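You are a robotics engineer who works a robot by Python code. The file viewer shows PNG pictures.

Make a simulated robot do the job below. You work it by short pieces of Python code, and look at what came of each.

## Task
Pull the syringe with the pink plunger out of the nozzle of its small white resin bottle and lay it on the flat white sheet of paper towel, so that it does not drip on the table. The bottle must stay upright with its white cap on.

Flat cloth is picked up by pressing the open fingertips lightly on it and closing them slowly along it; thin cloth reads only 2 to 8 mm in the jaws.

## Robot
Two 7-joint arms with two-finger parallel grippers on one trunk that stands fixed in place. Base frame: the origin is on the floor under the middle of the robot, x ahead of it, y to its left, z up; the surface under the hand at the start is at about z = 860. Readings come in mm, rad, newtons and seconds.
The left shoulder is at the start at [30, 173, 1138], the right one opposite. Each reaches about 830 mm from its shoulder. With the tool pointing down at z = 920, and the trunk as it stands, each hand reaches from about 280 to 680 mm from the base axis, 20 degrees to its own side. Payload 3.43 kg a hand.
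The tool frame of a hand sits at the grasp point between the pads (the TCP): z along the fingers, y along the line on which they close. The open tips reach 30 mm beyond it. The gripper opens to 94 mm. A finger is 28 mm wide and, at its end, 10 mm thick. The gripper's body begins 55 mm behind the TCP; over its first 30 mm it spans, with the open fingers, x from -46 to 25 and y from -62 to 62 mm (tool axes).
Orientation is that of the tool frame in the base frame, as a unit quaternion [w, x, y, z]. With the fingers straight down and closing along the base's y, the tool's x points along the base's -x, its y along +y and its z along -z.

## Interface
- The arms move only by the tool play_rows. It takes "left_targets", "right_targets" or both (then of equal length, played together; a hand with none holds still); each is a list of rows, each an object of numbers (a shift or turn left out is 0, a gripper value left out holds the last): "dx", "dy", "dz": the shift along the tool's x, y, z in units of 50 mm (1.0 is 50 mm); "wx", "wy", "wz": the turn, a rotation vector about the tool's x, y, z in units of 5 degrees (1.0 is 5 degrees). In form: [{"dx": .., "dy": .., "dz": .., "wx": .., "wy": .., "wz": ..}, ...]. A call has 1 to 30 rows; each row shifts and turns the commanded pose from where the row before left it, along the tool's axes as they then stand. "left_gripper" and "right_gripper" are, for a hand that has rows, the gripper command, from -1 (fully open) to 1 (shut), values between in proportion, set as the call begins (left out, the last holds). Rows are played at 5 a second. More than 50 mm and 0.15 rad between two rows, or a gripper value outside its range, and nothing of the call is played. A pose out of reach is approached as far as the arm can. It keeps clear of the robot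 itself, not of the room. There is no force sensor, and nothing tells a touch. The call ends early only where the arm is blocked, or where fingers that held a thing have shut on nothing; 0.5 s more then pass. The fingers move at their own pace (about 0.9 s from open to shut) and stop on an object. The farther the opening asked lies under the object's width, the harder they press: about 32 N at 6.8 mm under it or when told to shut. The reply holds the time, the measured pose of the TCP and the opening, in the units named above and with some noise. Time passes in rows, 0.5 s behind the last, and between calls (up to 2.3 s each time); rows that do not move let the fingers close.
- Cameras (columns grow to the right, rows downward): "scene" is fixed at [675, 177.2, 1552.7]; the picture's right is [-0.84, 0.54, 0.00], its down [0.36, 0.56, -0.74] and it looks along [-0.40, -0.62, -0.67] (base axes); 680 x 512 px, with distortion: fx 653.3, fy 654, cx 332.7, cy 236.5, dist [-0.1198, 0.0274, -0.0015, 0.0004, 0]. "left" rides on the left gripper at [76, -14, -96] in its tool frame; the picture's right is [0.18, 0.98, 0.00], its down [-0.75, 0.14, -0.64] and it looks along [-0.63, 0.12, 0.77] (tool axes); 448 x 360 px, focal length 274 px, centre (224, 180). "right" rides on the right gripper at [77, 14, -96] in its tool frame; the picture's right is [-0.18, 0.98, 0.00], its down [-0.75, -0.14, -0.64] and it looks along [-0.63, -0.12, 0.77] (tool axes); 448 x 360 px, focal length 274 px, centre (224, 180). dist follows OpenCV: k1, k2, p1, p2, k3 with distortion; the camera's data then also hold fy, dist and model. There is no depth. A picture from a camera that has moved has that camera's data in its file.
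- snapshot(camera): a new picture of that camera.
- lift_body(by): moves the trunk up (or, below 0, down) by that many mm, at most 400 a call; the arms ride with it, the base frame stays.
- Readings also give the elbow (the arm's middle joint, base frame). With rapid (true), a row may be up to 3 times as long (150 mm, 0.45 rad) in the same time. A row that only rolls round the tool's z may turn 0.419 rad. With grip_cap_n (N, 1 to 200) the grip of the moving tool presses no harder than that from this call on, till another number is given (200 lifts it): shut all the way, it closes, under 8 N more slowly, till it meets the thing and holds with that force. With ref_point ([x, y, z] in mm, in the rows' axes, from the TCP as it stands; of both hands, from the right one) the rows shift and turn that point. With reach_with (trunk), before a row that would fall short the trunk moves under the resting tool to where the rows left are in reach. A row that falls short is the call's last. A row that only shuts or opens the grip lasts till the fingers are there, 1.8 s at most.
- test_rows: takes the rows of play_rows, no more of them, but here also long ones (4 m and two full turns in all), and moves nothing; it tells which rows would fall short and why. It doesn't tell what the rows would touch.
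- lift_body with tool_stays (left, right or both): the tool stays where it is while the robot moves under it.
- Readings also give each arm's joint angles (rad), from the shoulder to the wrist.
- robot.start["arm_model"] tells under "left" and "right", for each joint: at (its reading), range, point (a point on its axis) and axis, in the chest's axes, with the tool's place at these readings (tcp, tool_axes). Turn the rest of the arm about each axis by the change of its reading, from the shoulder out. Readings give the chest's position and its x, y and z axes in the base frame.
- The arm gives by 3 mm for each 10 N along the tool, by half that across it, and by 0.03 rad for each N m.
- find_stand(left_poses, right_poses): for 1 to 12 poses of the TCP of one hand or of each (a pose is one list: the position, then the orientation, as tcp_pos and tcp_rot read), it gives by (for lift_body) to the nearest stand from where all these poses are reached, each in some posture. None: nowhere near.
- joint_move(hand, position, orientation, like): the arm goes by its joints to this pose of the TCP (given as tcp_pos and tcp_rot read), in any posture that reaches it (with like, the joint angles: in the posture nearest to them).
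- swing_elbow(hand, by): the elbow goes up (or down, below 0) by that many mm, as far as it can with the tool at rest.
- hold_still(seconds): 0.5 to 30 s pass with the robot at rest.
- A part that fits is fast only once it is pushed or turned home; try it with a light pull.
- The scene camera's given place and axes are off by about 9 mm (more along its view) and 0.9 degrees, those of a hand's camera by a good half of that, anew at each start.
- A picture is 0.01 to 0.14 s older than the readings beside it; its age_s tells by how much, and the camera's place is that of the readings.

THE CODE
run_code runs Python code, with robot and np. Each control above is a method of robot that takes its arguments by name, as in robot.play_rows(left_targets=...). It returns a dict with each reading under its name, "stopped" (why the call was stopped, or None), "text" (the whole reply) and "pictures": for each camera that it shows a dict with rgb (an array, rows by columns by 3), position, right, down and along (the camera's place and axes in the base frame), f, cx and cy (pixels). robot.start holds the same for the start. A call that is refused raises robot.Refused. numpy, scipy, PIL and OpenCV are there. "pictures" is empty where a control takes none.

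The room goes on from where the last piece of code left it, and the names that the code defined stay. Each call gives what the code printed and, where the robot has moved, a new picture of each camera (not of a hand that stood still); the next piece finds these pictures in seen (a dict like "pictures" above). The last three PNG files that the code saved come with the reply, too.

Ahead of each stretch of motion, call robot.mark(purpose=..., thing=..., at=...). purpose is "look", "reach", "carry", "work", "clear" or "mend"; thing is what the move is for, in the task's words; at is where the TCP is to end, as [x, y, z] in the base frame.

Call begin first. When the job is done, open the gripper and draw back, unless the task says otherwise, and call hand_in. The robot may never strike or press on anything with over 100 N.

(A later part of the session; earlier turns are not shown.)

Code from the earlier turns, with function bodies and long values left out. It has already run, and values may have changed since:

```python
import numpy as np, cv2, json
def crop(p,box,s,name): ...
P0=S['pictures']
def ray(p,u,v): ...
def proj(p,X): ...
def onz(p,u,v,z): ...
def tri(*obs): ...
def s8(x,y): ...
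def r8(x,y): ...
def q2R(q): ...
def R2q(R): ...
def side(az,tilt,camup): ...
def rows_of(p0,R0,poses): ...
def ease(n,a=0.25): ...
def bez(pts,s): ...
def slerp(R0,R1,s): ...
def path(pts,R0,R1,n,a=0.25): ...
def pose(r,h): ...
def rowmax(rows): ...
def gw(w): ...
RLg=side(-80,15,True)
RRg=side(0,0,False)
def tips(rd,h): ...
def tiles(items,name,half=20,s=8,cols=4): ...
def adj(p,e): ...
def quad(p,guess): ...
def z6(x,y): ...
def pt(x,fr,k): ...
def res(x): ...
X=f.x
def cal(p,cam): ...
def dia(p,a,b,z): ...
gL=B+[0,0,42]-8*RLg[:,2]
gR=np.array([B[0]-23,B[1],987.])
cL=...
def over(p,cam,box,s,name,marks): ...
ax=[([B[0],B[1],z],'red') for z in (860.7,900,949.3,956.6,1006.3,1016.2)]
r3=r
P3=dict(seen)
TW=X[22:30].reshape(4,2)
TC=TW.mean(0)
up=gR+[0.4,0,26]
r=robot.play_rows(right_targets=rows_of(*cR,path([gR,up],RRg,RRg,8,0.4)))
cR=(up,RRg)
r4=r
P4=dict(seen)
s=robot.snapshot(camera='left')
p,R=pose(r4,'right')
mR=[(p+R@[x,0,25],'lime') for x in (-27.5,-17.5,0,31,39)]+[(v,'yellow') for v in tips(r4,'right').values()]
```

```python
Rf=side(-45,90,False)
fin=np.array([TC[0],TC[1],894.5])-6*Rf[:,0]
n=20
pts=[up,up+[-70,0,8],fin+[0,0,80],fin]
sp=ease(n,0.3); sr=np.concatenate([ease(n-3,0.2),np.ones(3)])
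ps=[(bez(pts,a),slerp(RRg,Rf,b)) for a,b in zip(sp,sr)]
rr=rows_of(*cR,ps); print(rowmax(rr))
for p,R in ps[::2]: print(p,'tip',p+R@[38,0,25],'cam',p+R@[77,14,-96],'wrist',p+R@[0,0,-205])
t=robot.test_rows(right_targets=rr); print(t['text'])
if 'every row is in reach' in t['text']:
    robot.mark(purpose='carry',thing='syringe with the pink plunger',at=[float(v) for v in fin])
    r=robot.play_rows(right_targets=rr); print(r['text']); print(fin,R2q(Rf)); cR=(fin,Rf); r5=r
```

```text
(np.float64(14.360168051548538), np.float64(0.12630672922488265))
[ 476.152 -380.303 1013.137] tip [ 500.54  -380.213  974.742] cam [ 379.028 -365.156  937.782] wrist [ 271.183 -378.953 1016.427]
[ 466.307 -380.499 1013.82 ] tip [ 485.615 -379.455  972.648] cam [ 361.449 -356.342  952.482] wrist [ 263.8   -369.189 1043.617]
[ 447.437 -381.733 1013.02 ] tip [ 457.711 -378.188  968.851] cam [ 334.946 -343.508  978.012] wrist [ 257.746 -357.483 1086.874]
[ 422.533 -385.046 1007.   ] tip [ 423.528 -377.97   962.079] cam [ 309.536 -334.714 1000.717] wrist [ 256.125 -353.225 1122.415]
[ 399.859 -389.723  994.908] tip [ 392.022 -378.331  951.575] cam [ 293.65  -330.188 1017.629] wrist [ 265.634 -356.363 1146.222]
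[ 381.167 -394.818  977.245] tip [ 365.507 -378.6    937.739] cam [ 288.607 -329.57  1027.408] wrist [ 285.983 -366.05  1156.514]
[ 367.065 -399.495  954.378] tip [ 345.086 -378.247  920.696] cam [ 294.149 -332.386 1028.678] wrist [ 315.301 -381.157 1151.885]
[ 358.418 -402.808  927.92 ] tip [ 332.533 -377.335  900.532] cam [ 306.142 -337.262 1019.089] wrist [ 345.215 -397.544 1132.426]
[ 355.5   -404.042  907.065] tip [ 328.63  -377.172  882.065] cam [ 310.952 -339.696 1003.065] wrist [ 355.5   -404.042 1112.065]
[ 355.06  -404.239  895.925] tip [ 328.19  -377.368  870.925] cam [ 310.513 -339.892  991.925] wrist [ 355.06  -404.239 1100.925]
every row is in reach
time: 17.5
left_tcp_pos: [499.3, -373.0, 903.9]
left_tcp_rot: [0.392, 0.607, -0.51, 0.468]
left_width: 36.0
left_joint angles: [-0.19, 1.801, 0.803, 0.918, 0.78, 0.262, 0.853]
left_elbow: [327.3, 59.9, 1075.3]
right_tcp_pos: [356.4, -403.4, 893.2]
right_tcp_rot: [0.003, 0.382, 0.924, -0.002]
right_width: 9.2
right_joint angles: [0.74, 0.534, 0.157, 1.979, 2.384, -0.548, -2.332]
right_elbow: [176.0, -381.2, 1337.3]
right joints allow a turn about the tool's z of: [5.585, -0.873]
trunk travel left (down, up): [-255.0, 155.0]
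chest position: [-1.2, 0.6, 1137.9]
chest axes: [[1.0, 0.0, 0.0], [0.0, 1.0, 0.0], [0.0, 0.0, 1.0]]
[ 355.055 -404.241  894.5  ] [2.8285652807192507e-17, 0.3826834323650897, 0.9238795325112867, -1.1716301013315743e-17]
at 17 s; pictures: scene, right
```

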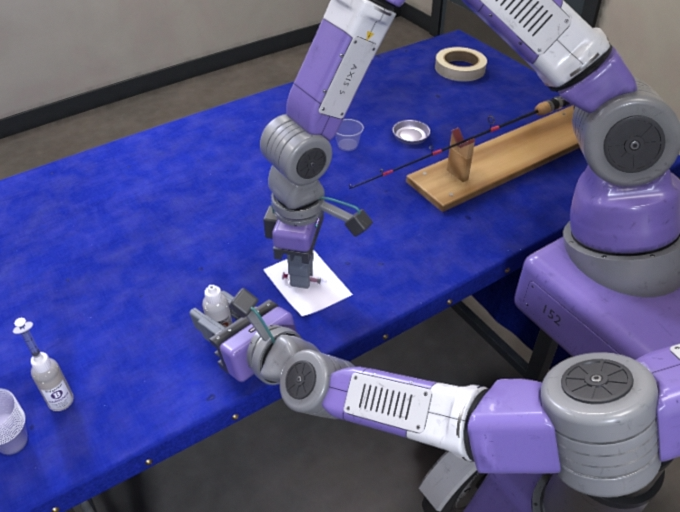

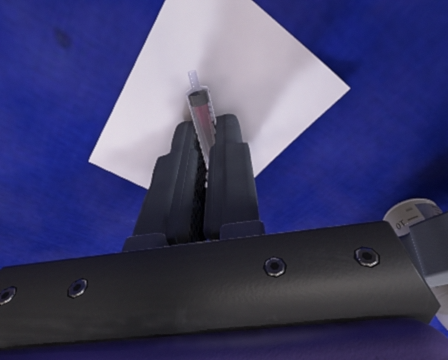

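```python
P5=dict(seen)
q=cal(P5['right'],'right')
for z in (856,859,861,863,866):
    a,b=onz(q,88,160.5,z),onz(q,350,88,z); print(z,a,b,np.linalg.norm(a-b))
print(TW,np.linalg.norm(TW[1]-TW[3]))
mk=[([x,y,861.2],'red') for x,y in TW]
over(P5['right'],'right',(60,0,380,240),4,'a.png',mk)
over(P5['scene'],'scene',(250,225,360,325),9,'b.png',mk)
```

```text
856 [ 307.383 -461.179  856.   ] [ 399.438 -345.723  856.   ] 147.6625614432373
859 [ 307.645 -458.361  859.   ] [ 397.588 -345.554  859.   ] 144.27459525096842
861 [ 307.819 -456.482  861.   ] [ 396.354 -345.441  861.   ] 142.0159511227891
863 [ 307.994 -454.604  863.   ] [ 395.12  -345.328  863.   ] 139.75730699460976
866 [ 308.256 -451.786  866.   ] [ 393.27  -345.159  866.   ] 136.36934080234082
[[ 393.969 -458.755]
 [ 306.794 -457.134]
 [ 308.283 -341.455]
 [ 394.203 -342.65 ]] 144.03830900286894
at 17 s; pictures: a.png, b.png
```

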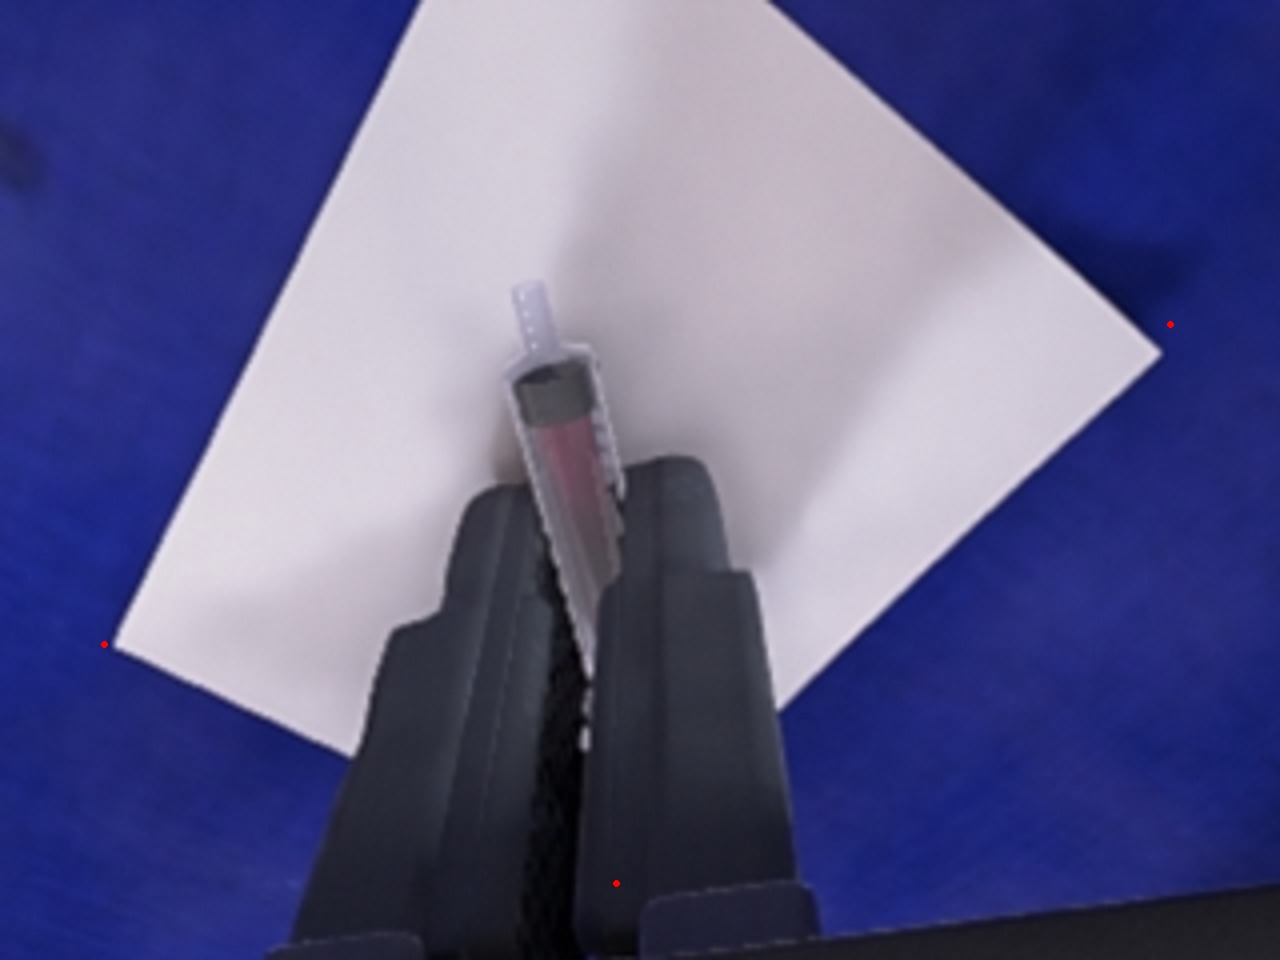

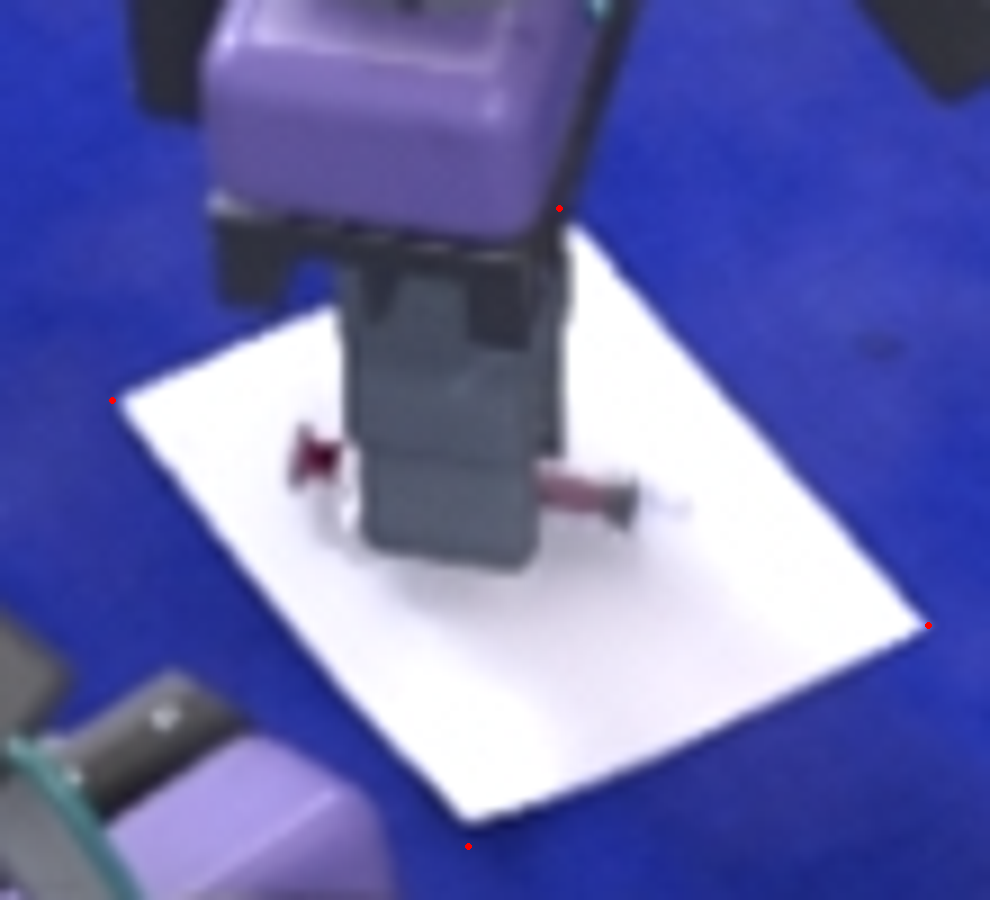

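```python
endR=fin+[0,0,115]; endL=gL-105*RLg[:,2]+[0,0,10]
n=9
rr=rows_of(*cR,path([fin,endR],Rf,Rf,n,0.4)); rl=rows_of(*cL,path([gL,gL-55*RLg[:,2],endL],RLg,RLg,n,0.4))
t=robot.test_rows(left_targets=rl,right_targets=rr); print(t['text'])
if 'every row is in reach' in t['text']:
    robot.mark(purpose='clear',thing='syringe with the pink plunger and small white resin bottle',at=[float(v) for v in endR])
    r=robot.play_rows(left_targets=[{'dx':0}],right_targets=[{'dx':0}],left_gripper=gw(68),right_gripper=gw(42)); print(r['time'],r['left_width'],r['right_width'])
    if r['left_width']>55 and r['right_width']>30:
        r=robot.play_rows(left_targets=rl,right_targets=rr); print(r['text']); cR=(endR,Rf); cL=(endL,RLg)
```

```text
every row is in reach
18.2 67.9 42.3
time: 20.3
left_tcp_pos: [482.3, -272.5, 942.4]
left_tcp_rot: [0.392, 0.607, -0.51, 0.468]
left_width: 67.9
left_joint angles: [0.19, 1.632, 0.925, 1.473, 0.754, 0.066, 0.703]
left_elbow: [352.6, 190.5, 1089.7]
right_tcp_pos: [356.7, -403.5, 1010.4]
right_tcp_rot: [0.003, 0.382, 0.924, -0.002]
right_width: 42.3
right_joint angles: [0.798, 0.272, 0.314, 1.96, 2.592, -0.819, -2.499]
right_elbow: [120.0, -350.8, 1393.3]
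left joints allow a turn about the tool's z of: [5.585, -2.793]
right joints allow a turn about the tool's z of: [5.585, -0.524]
trunk travel left (down, up): [-255.0, 155.0]
chest position: [-1.2, 0.6, 1137.9]
chest axes: [[1.0, 0.0, 0.0], [0.0, 1.0, 0.0], [0.0, 0.0, 1.0]]
at 20 s; pictures: scene, right, left
```

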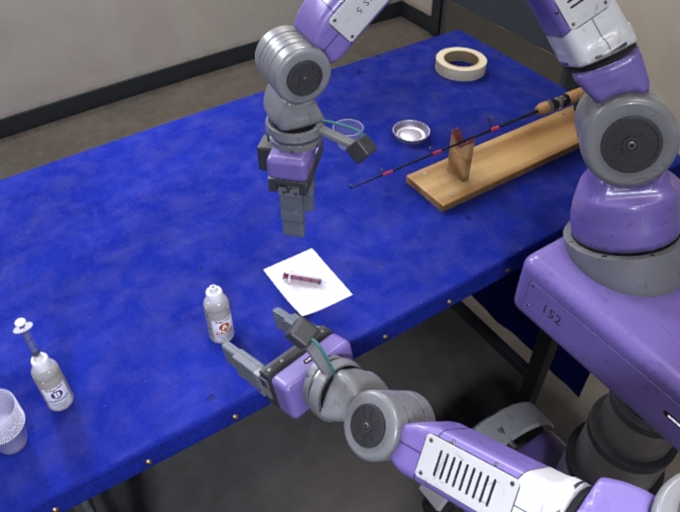

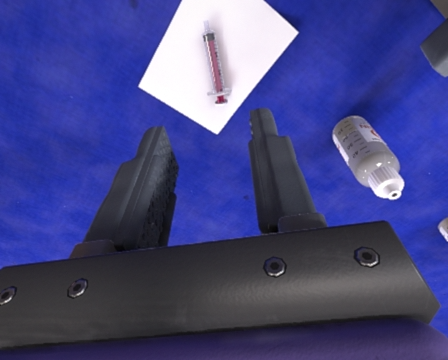

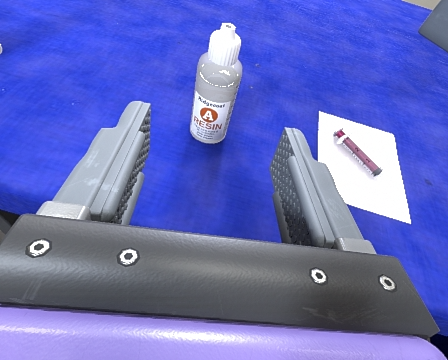

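```python
P6=dict(seen)
s=robot.snapshot(camera='right')['pictures']['right']; s2=robot.snapshot(camera='scene')['pictures']['scene']
crop(s,(120,0,420,220),4,'a.png')
crop(np.vstack([P0['scene']['rgb'][30:470,:500],s2['rgb'][30:470,:500]]),(0,0,500,880),2,'b.png')
crop(P6['left'],(160,0,440,240),4,'c.png')
q=cal(s,'right'); print('tip',onz(q,206,20,866),'thumb',onz(q,221,102,867))
```

```text
tip [ 331.547 -377.644  866.   ] thumb [ 377.455 -425.101  867.   ]
at 20 s; pictures: a.png, b.png, c.png
```

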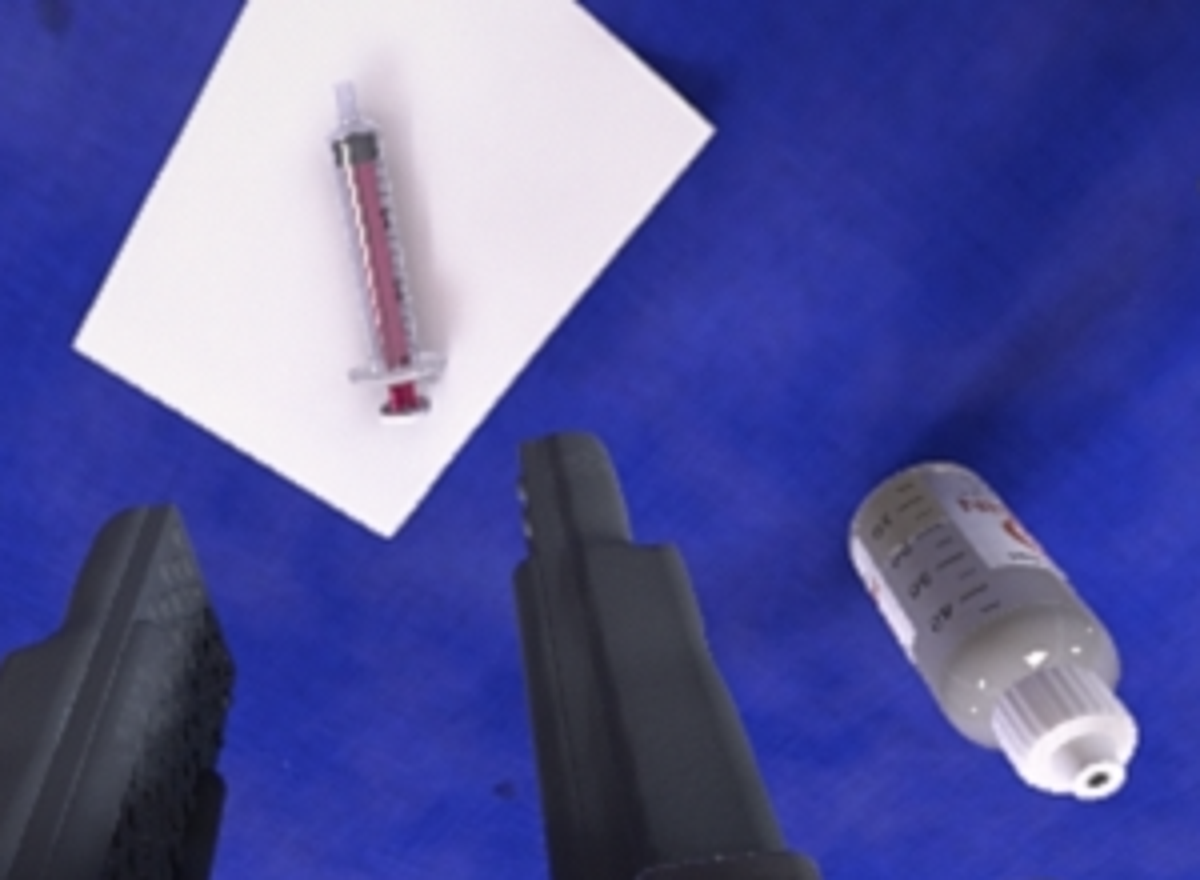

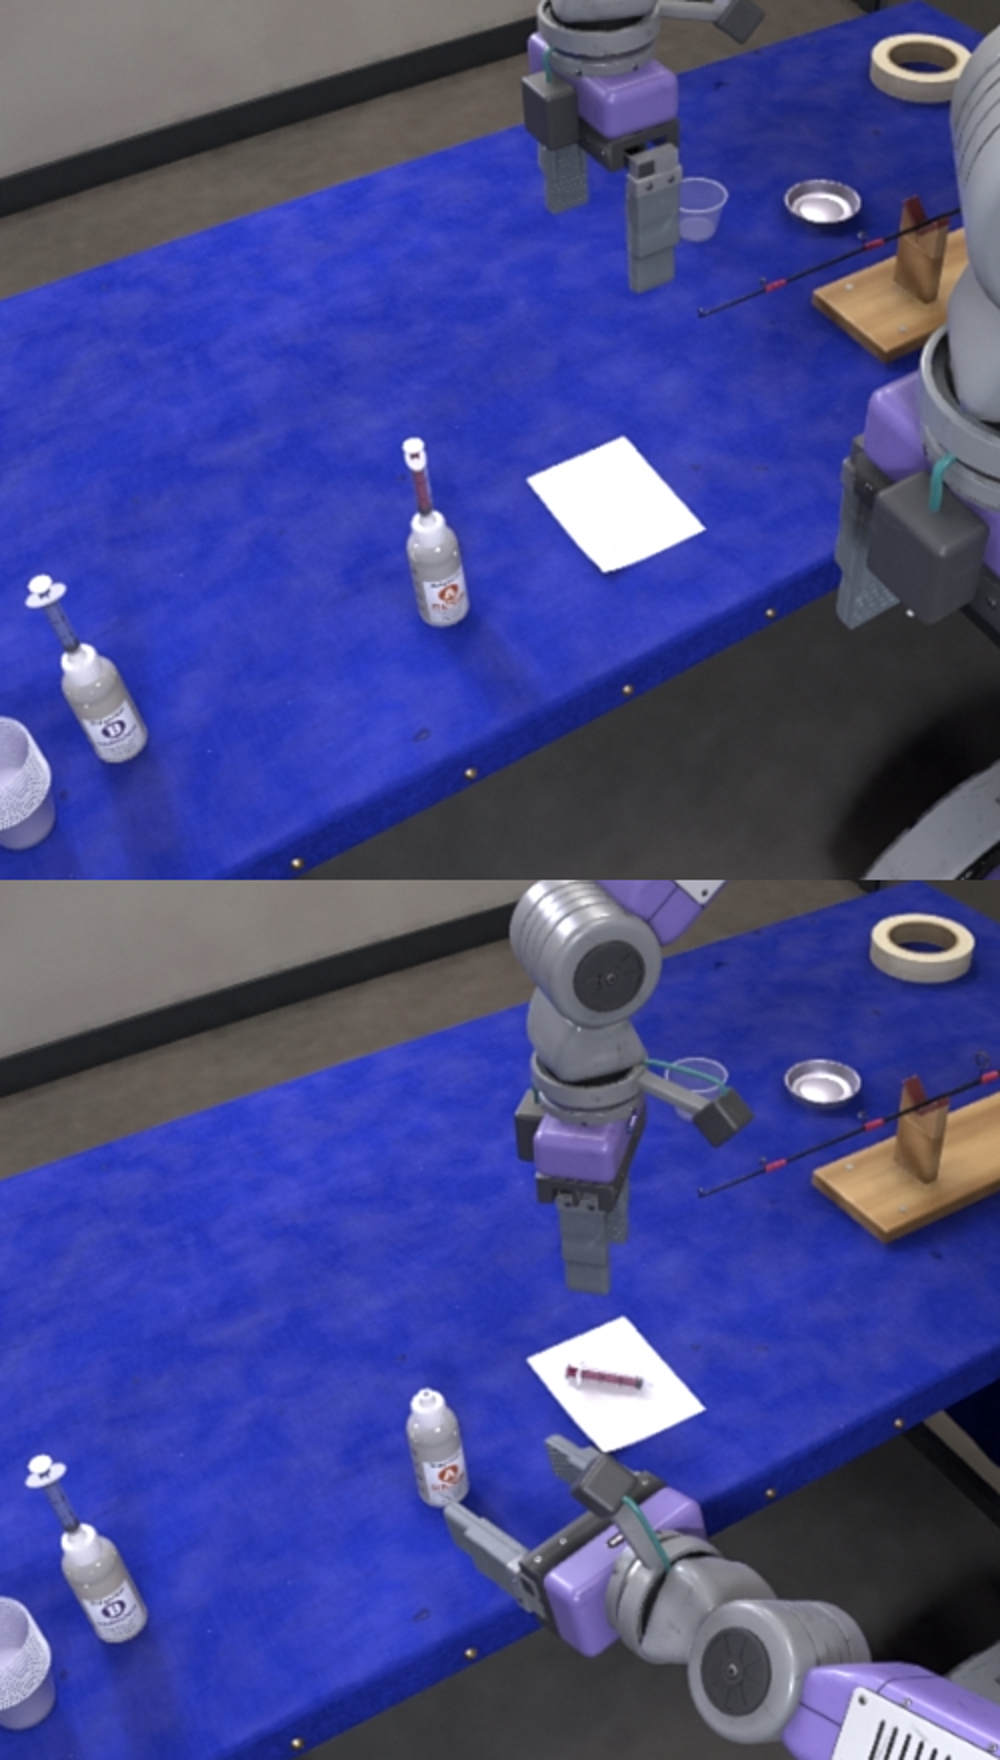

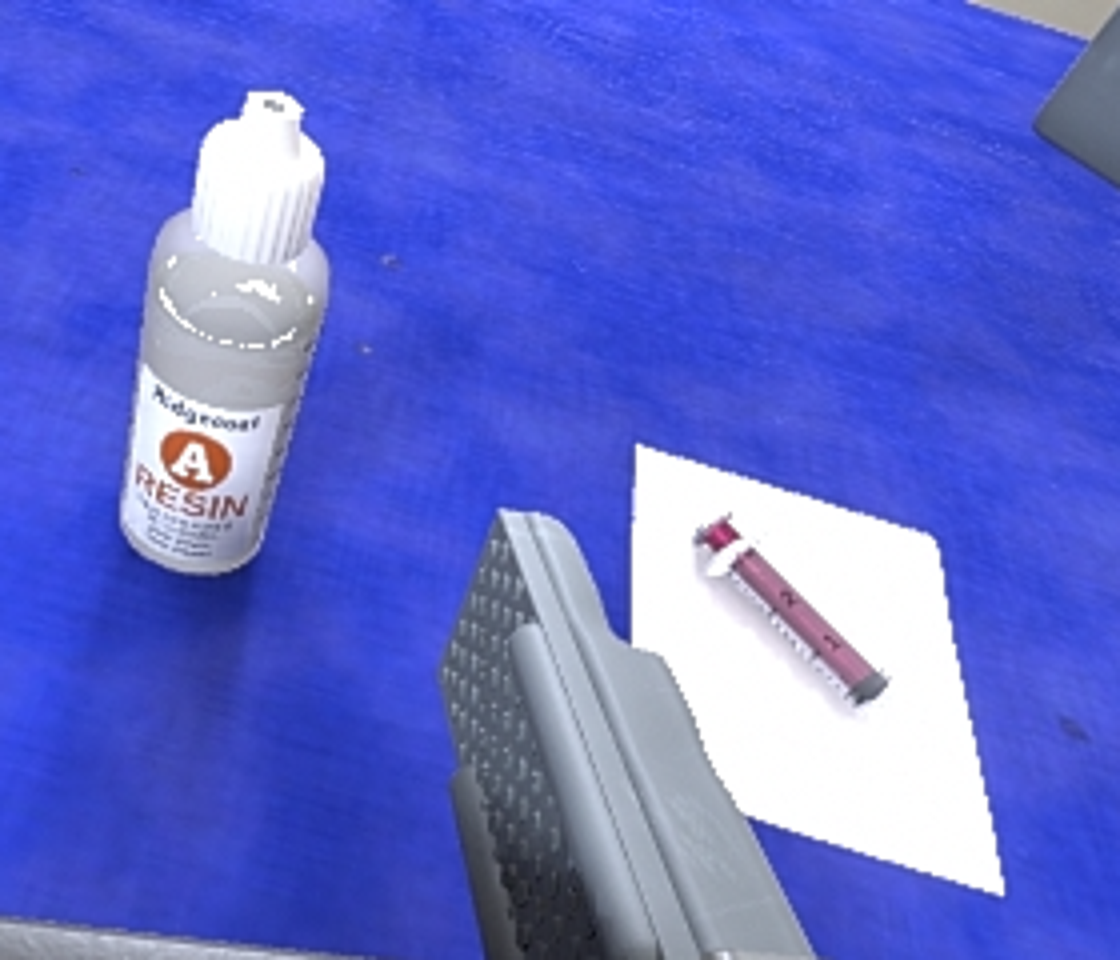

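Request:
hand_in()

```text
Handed in.
```

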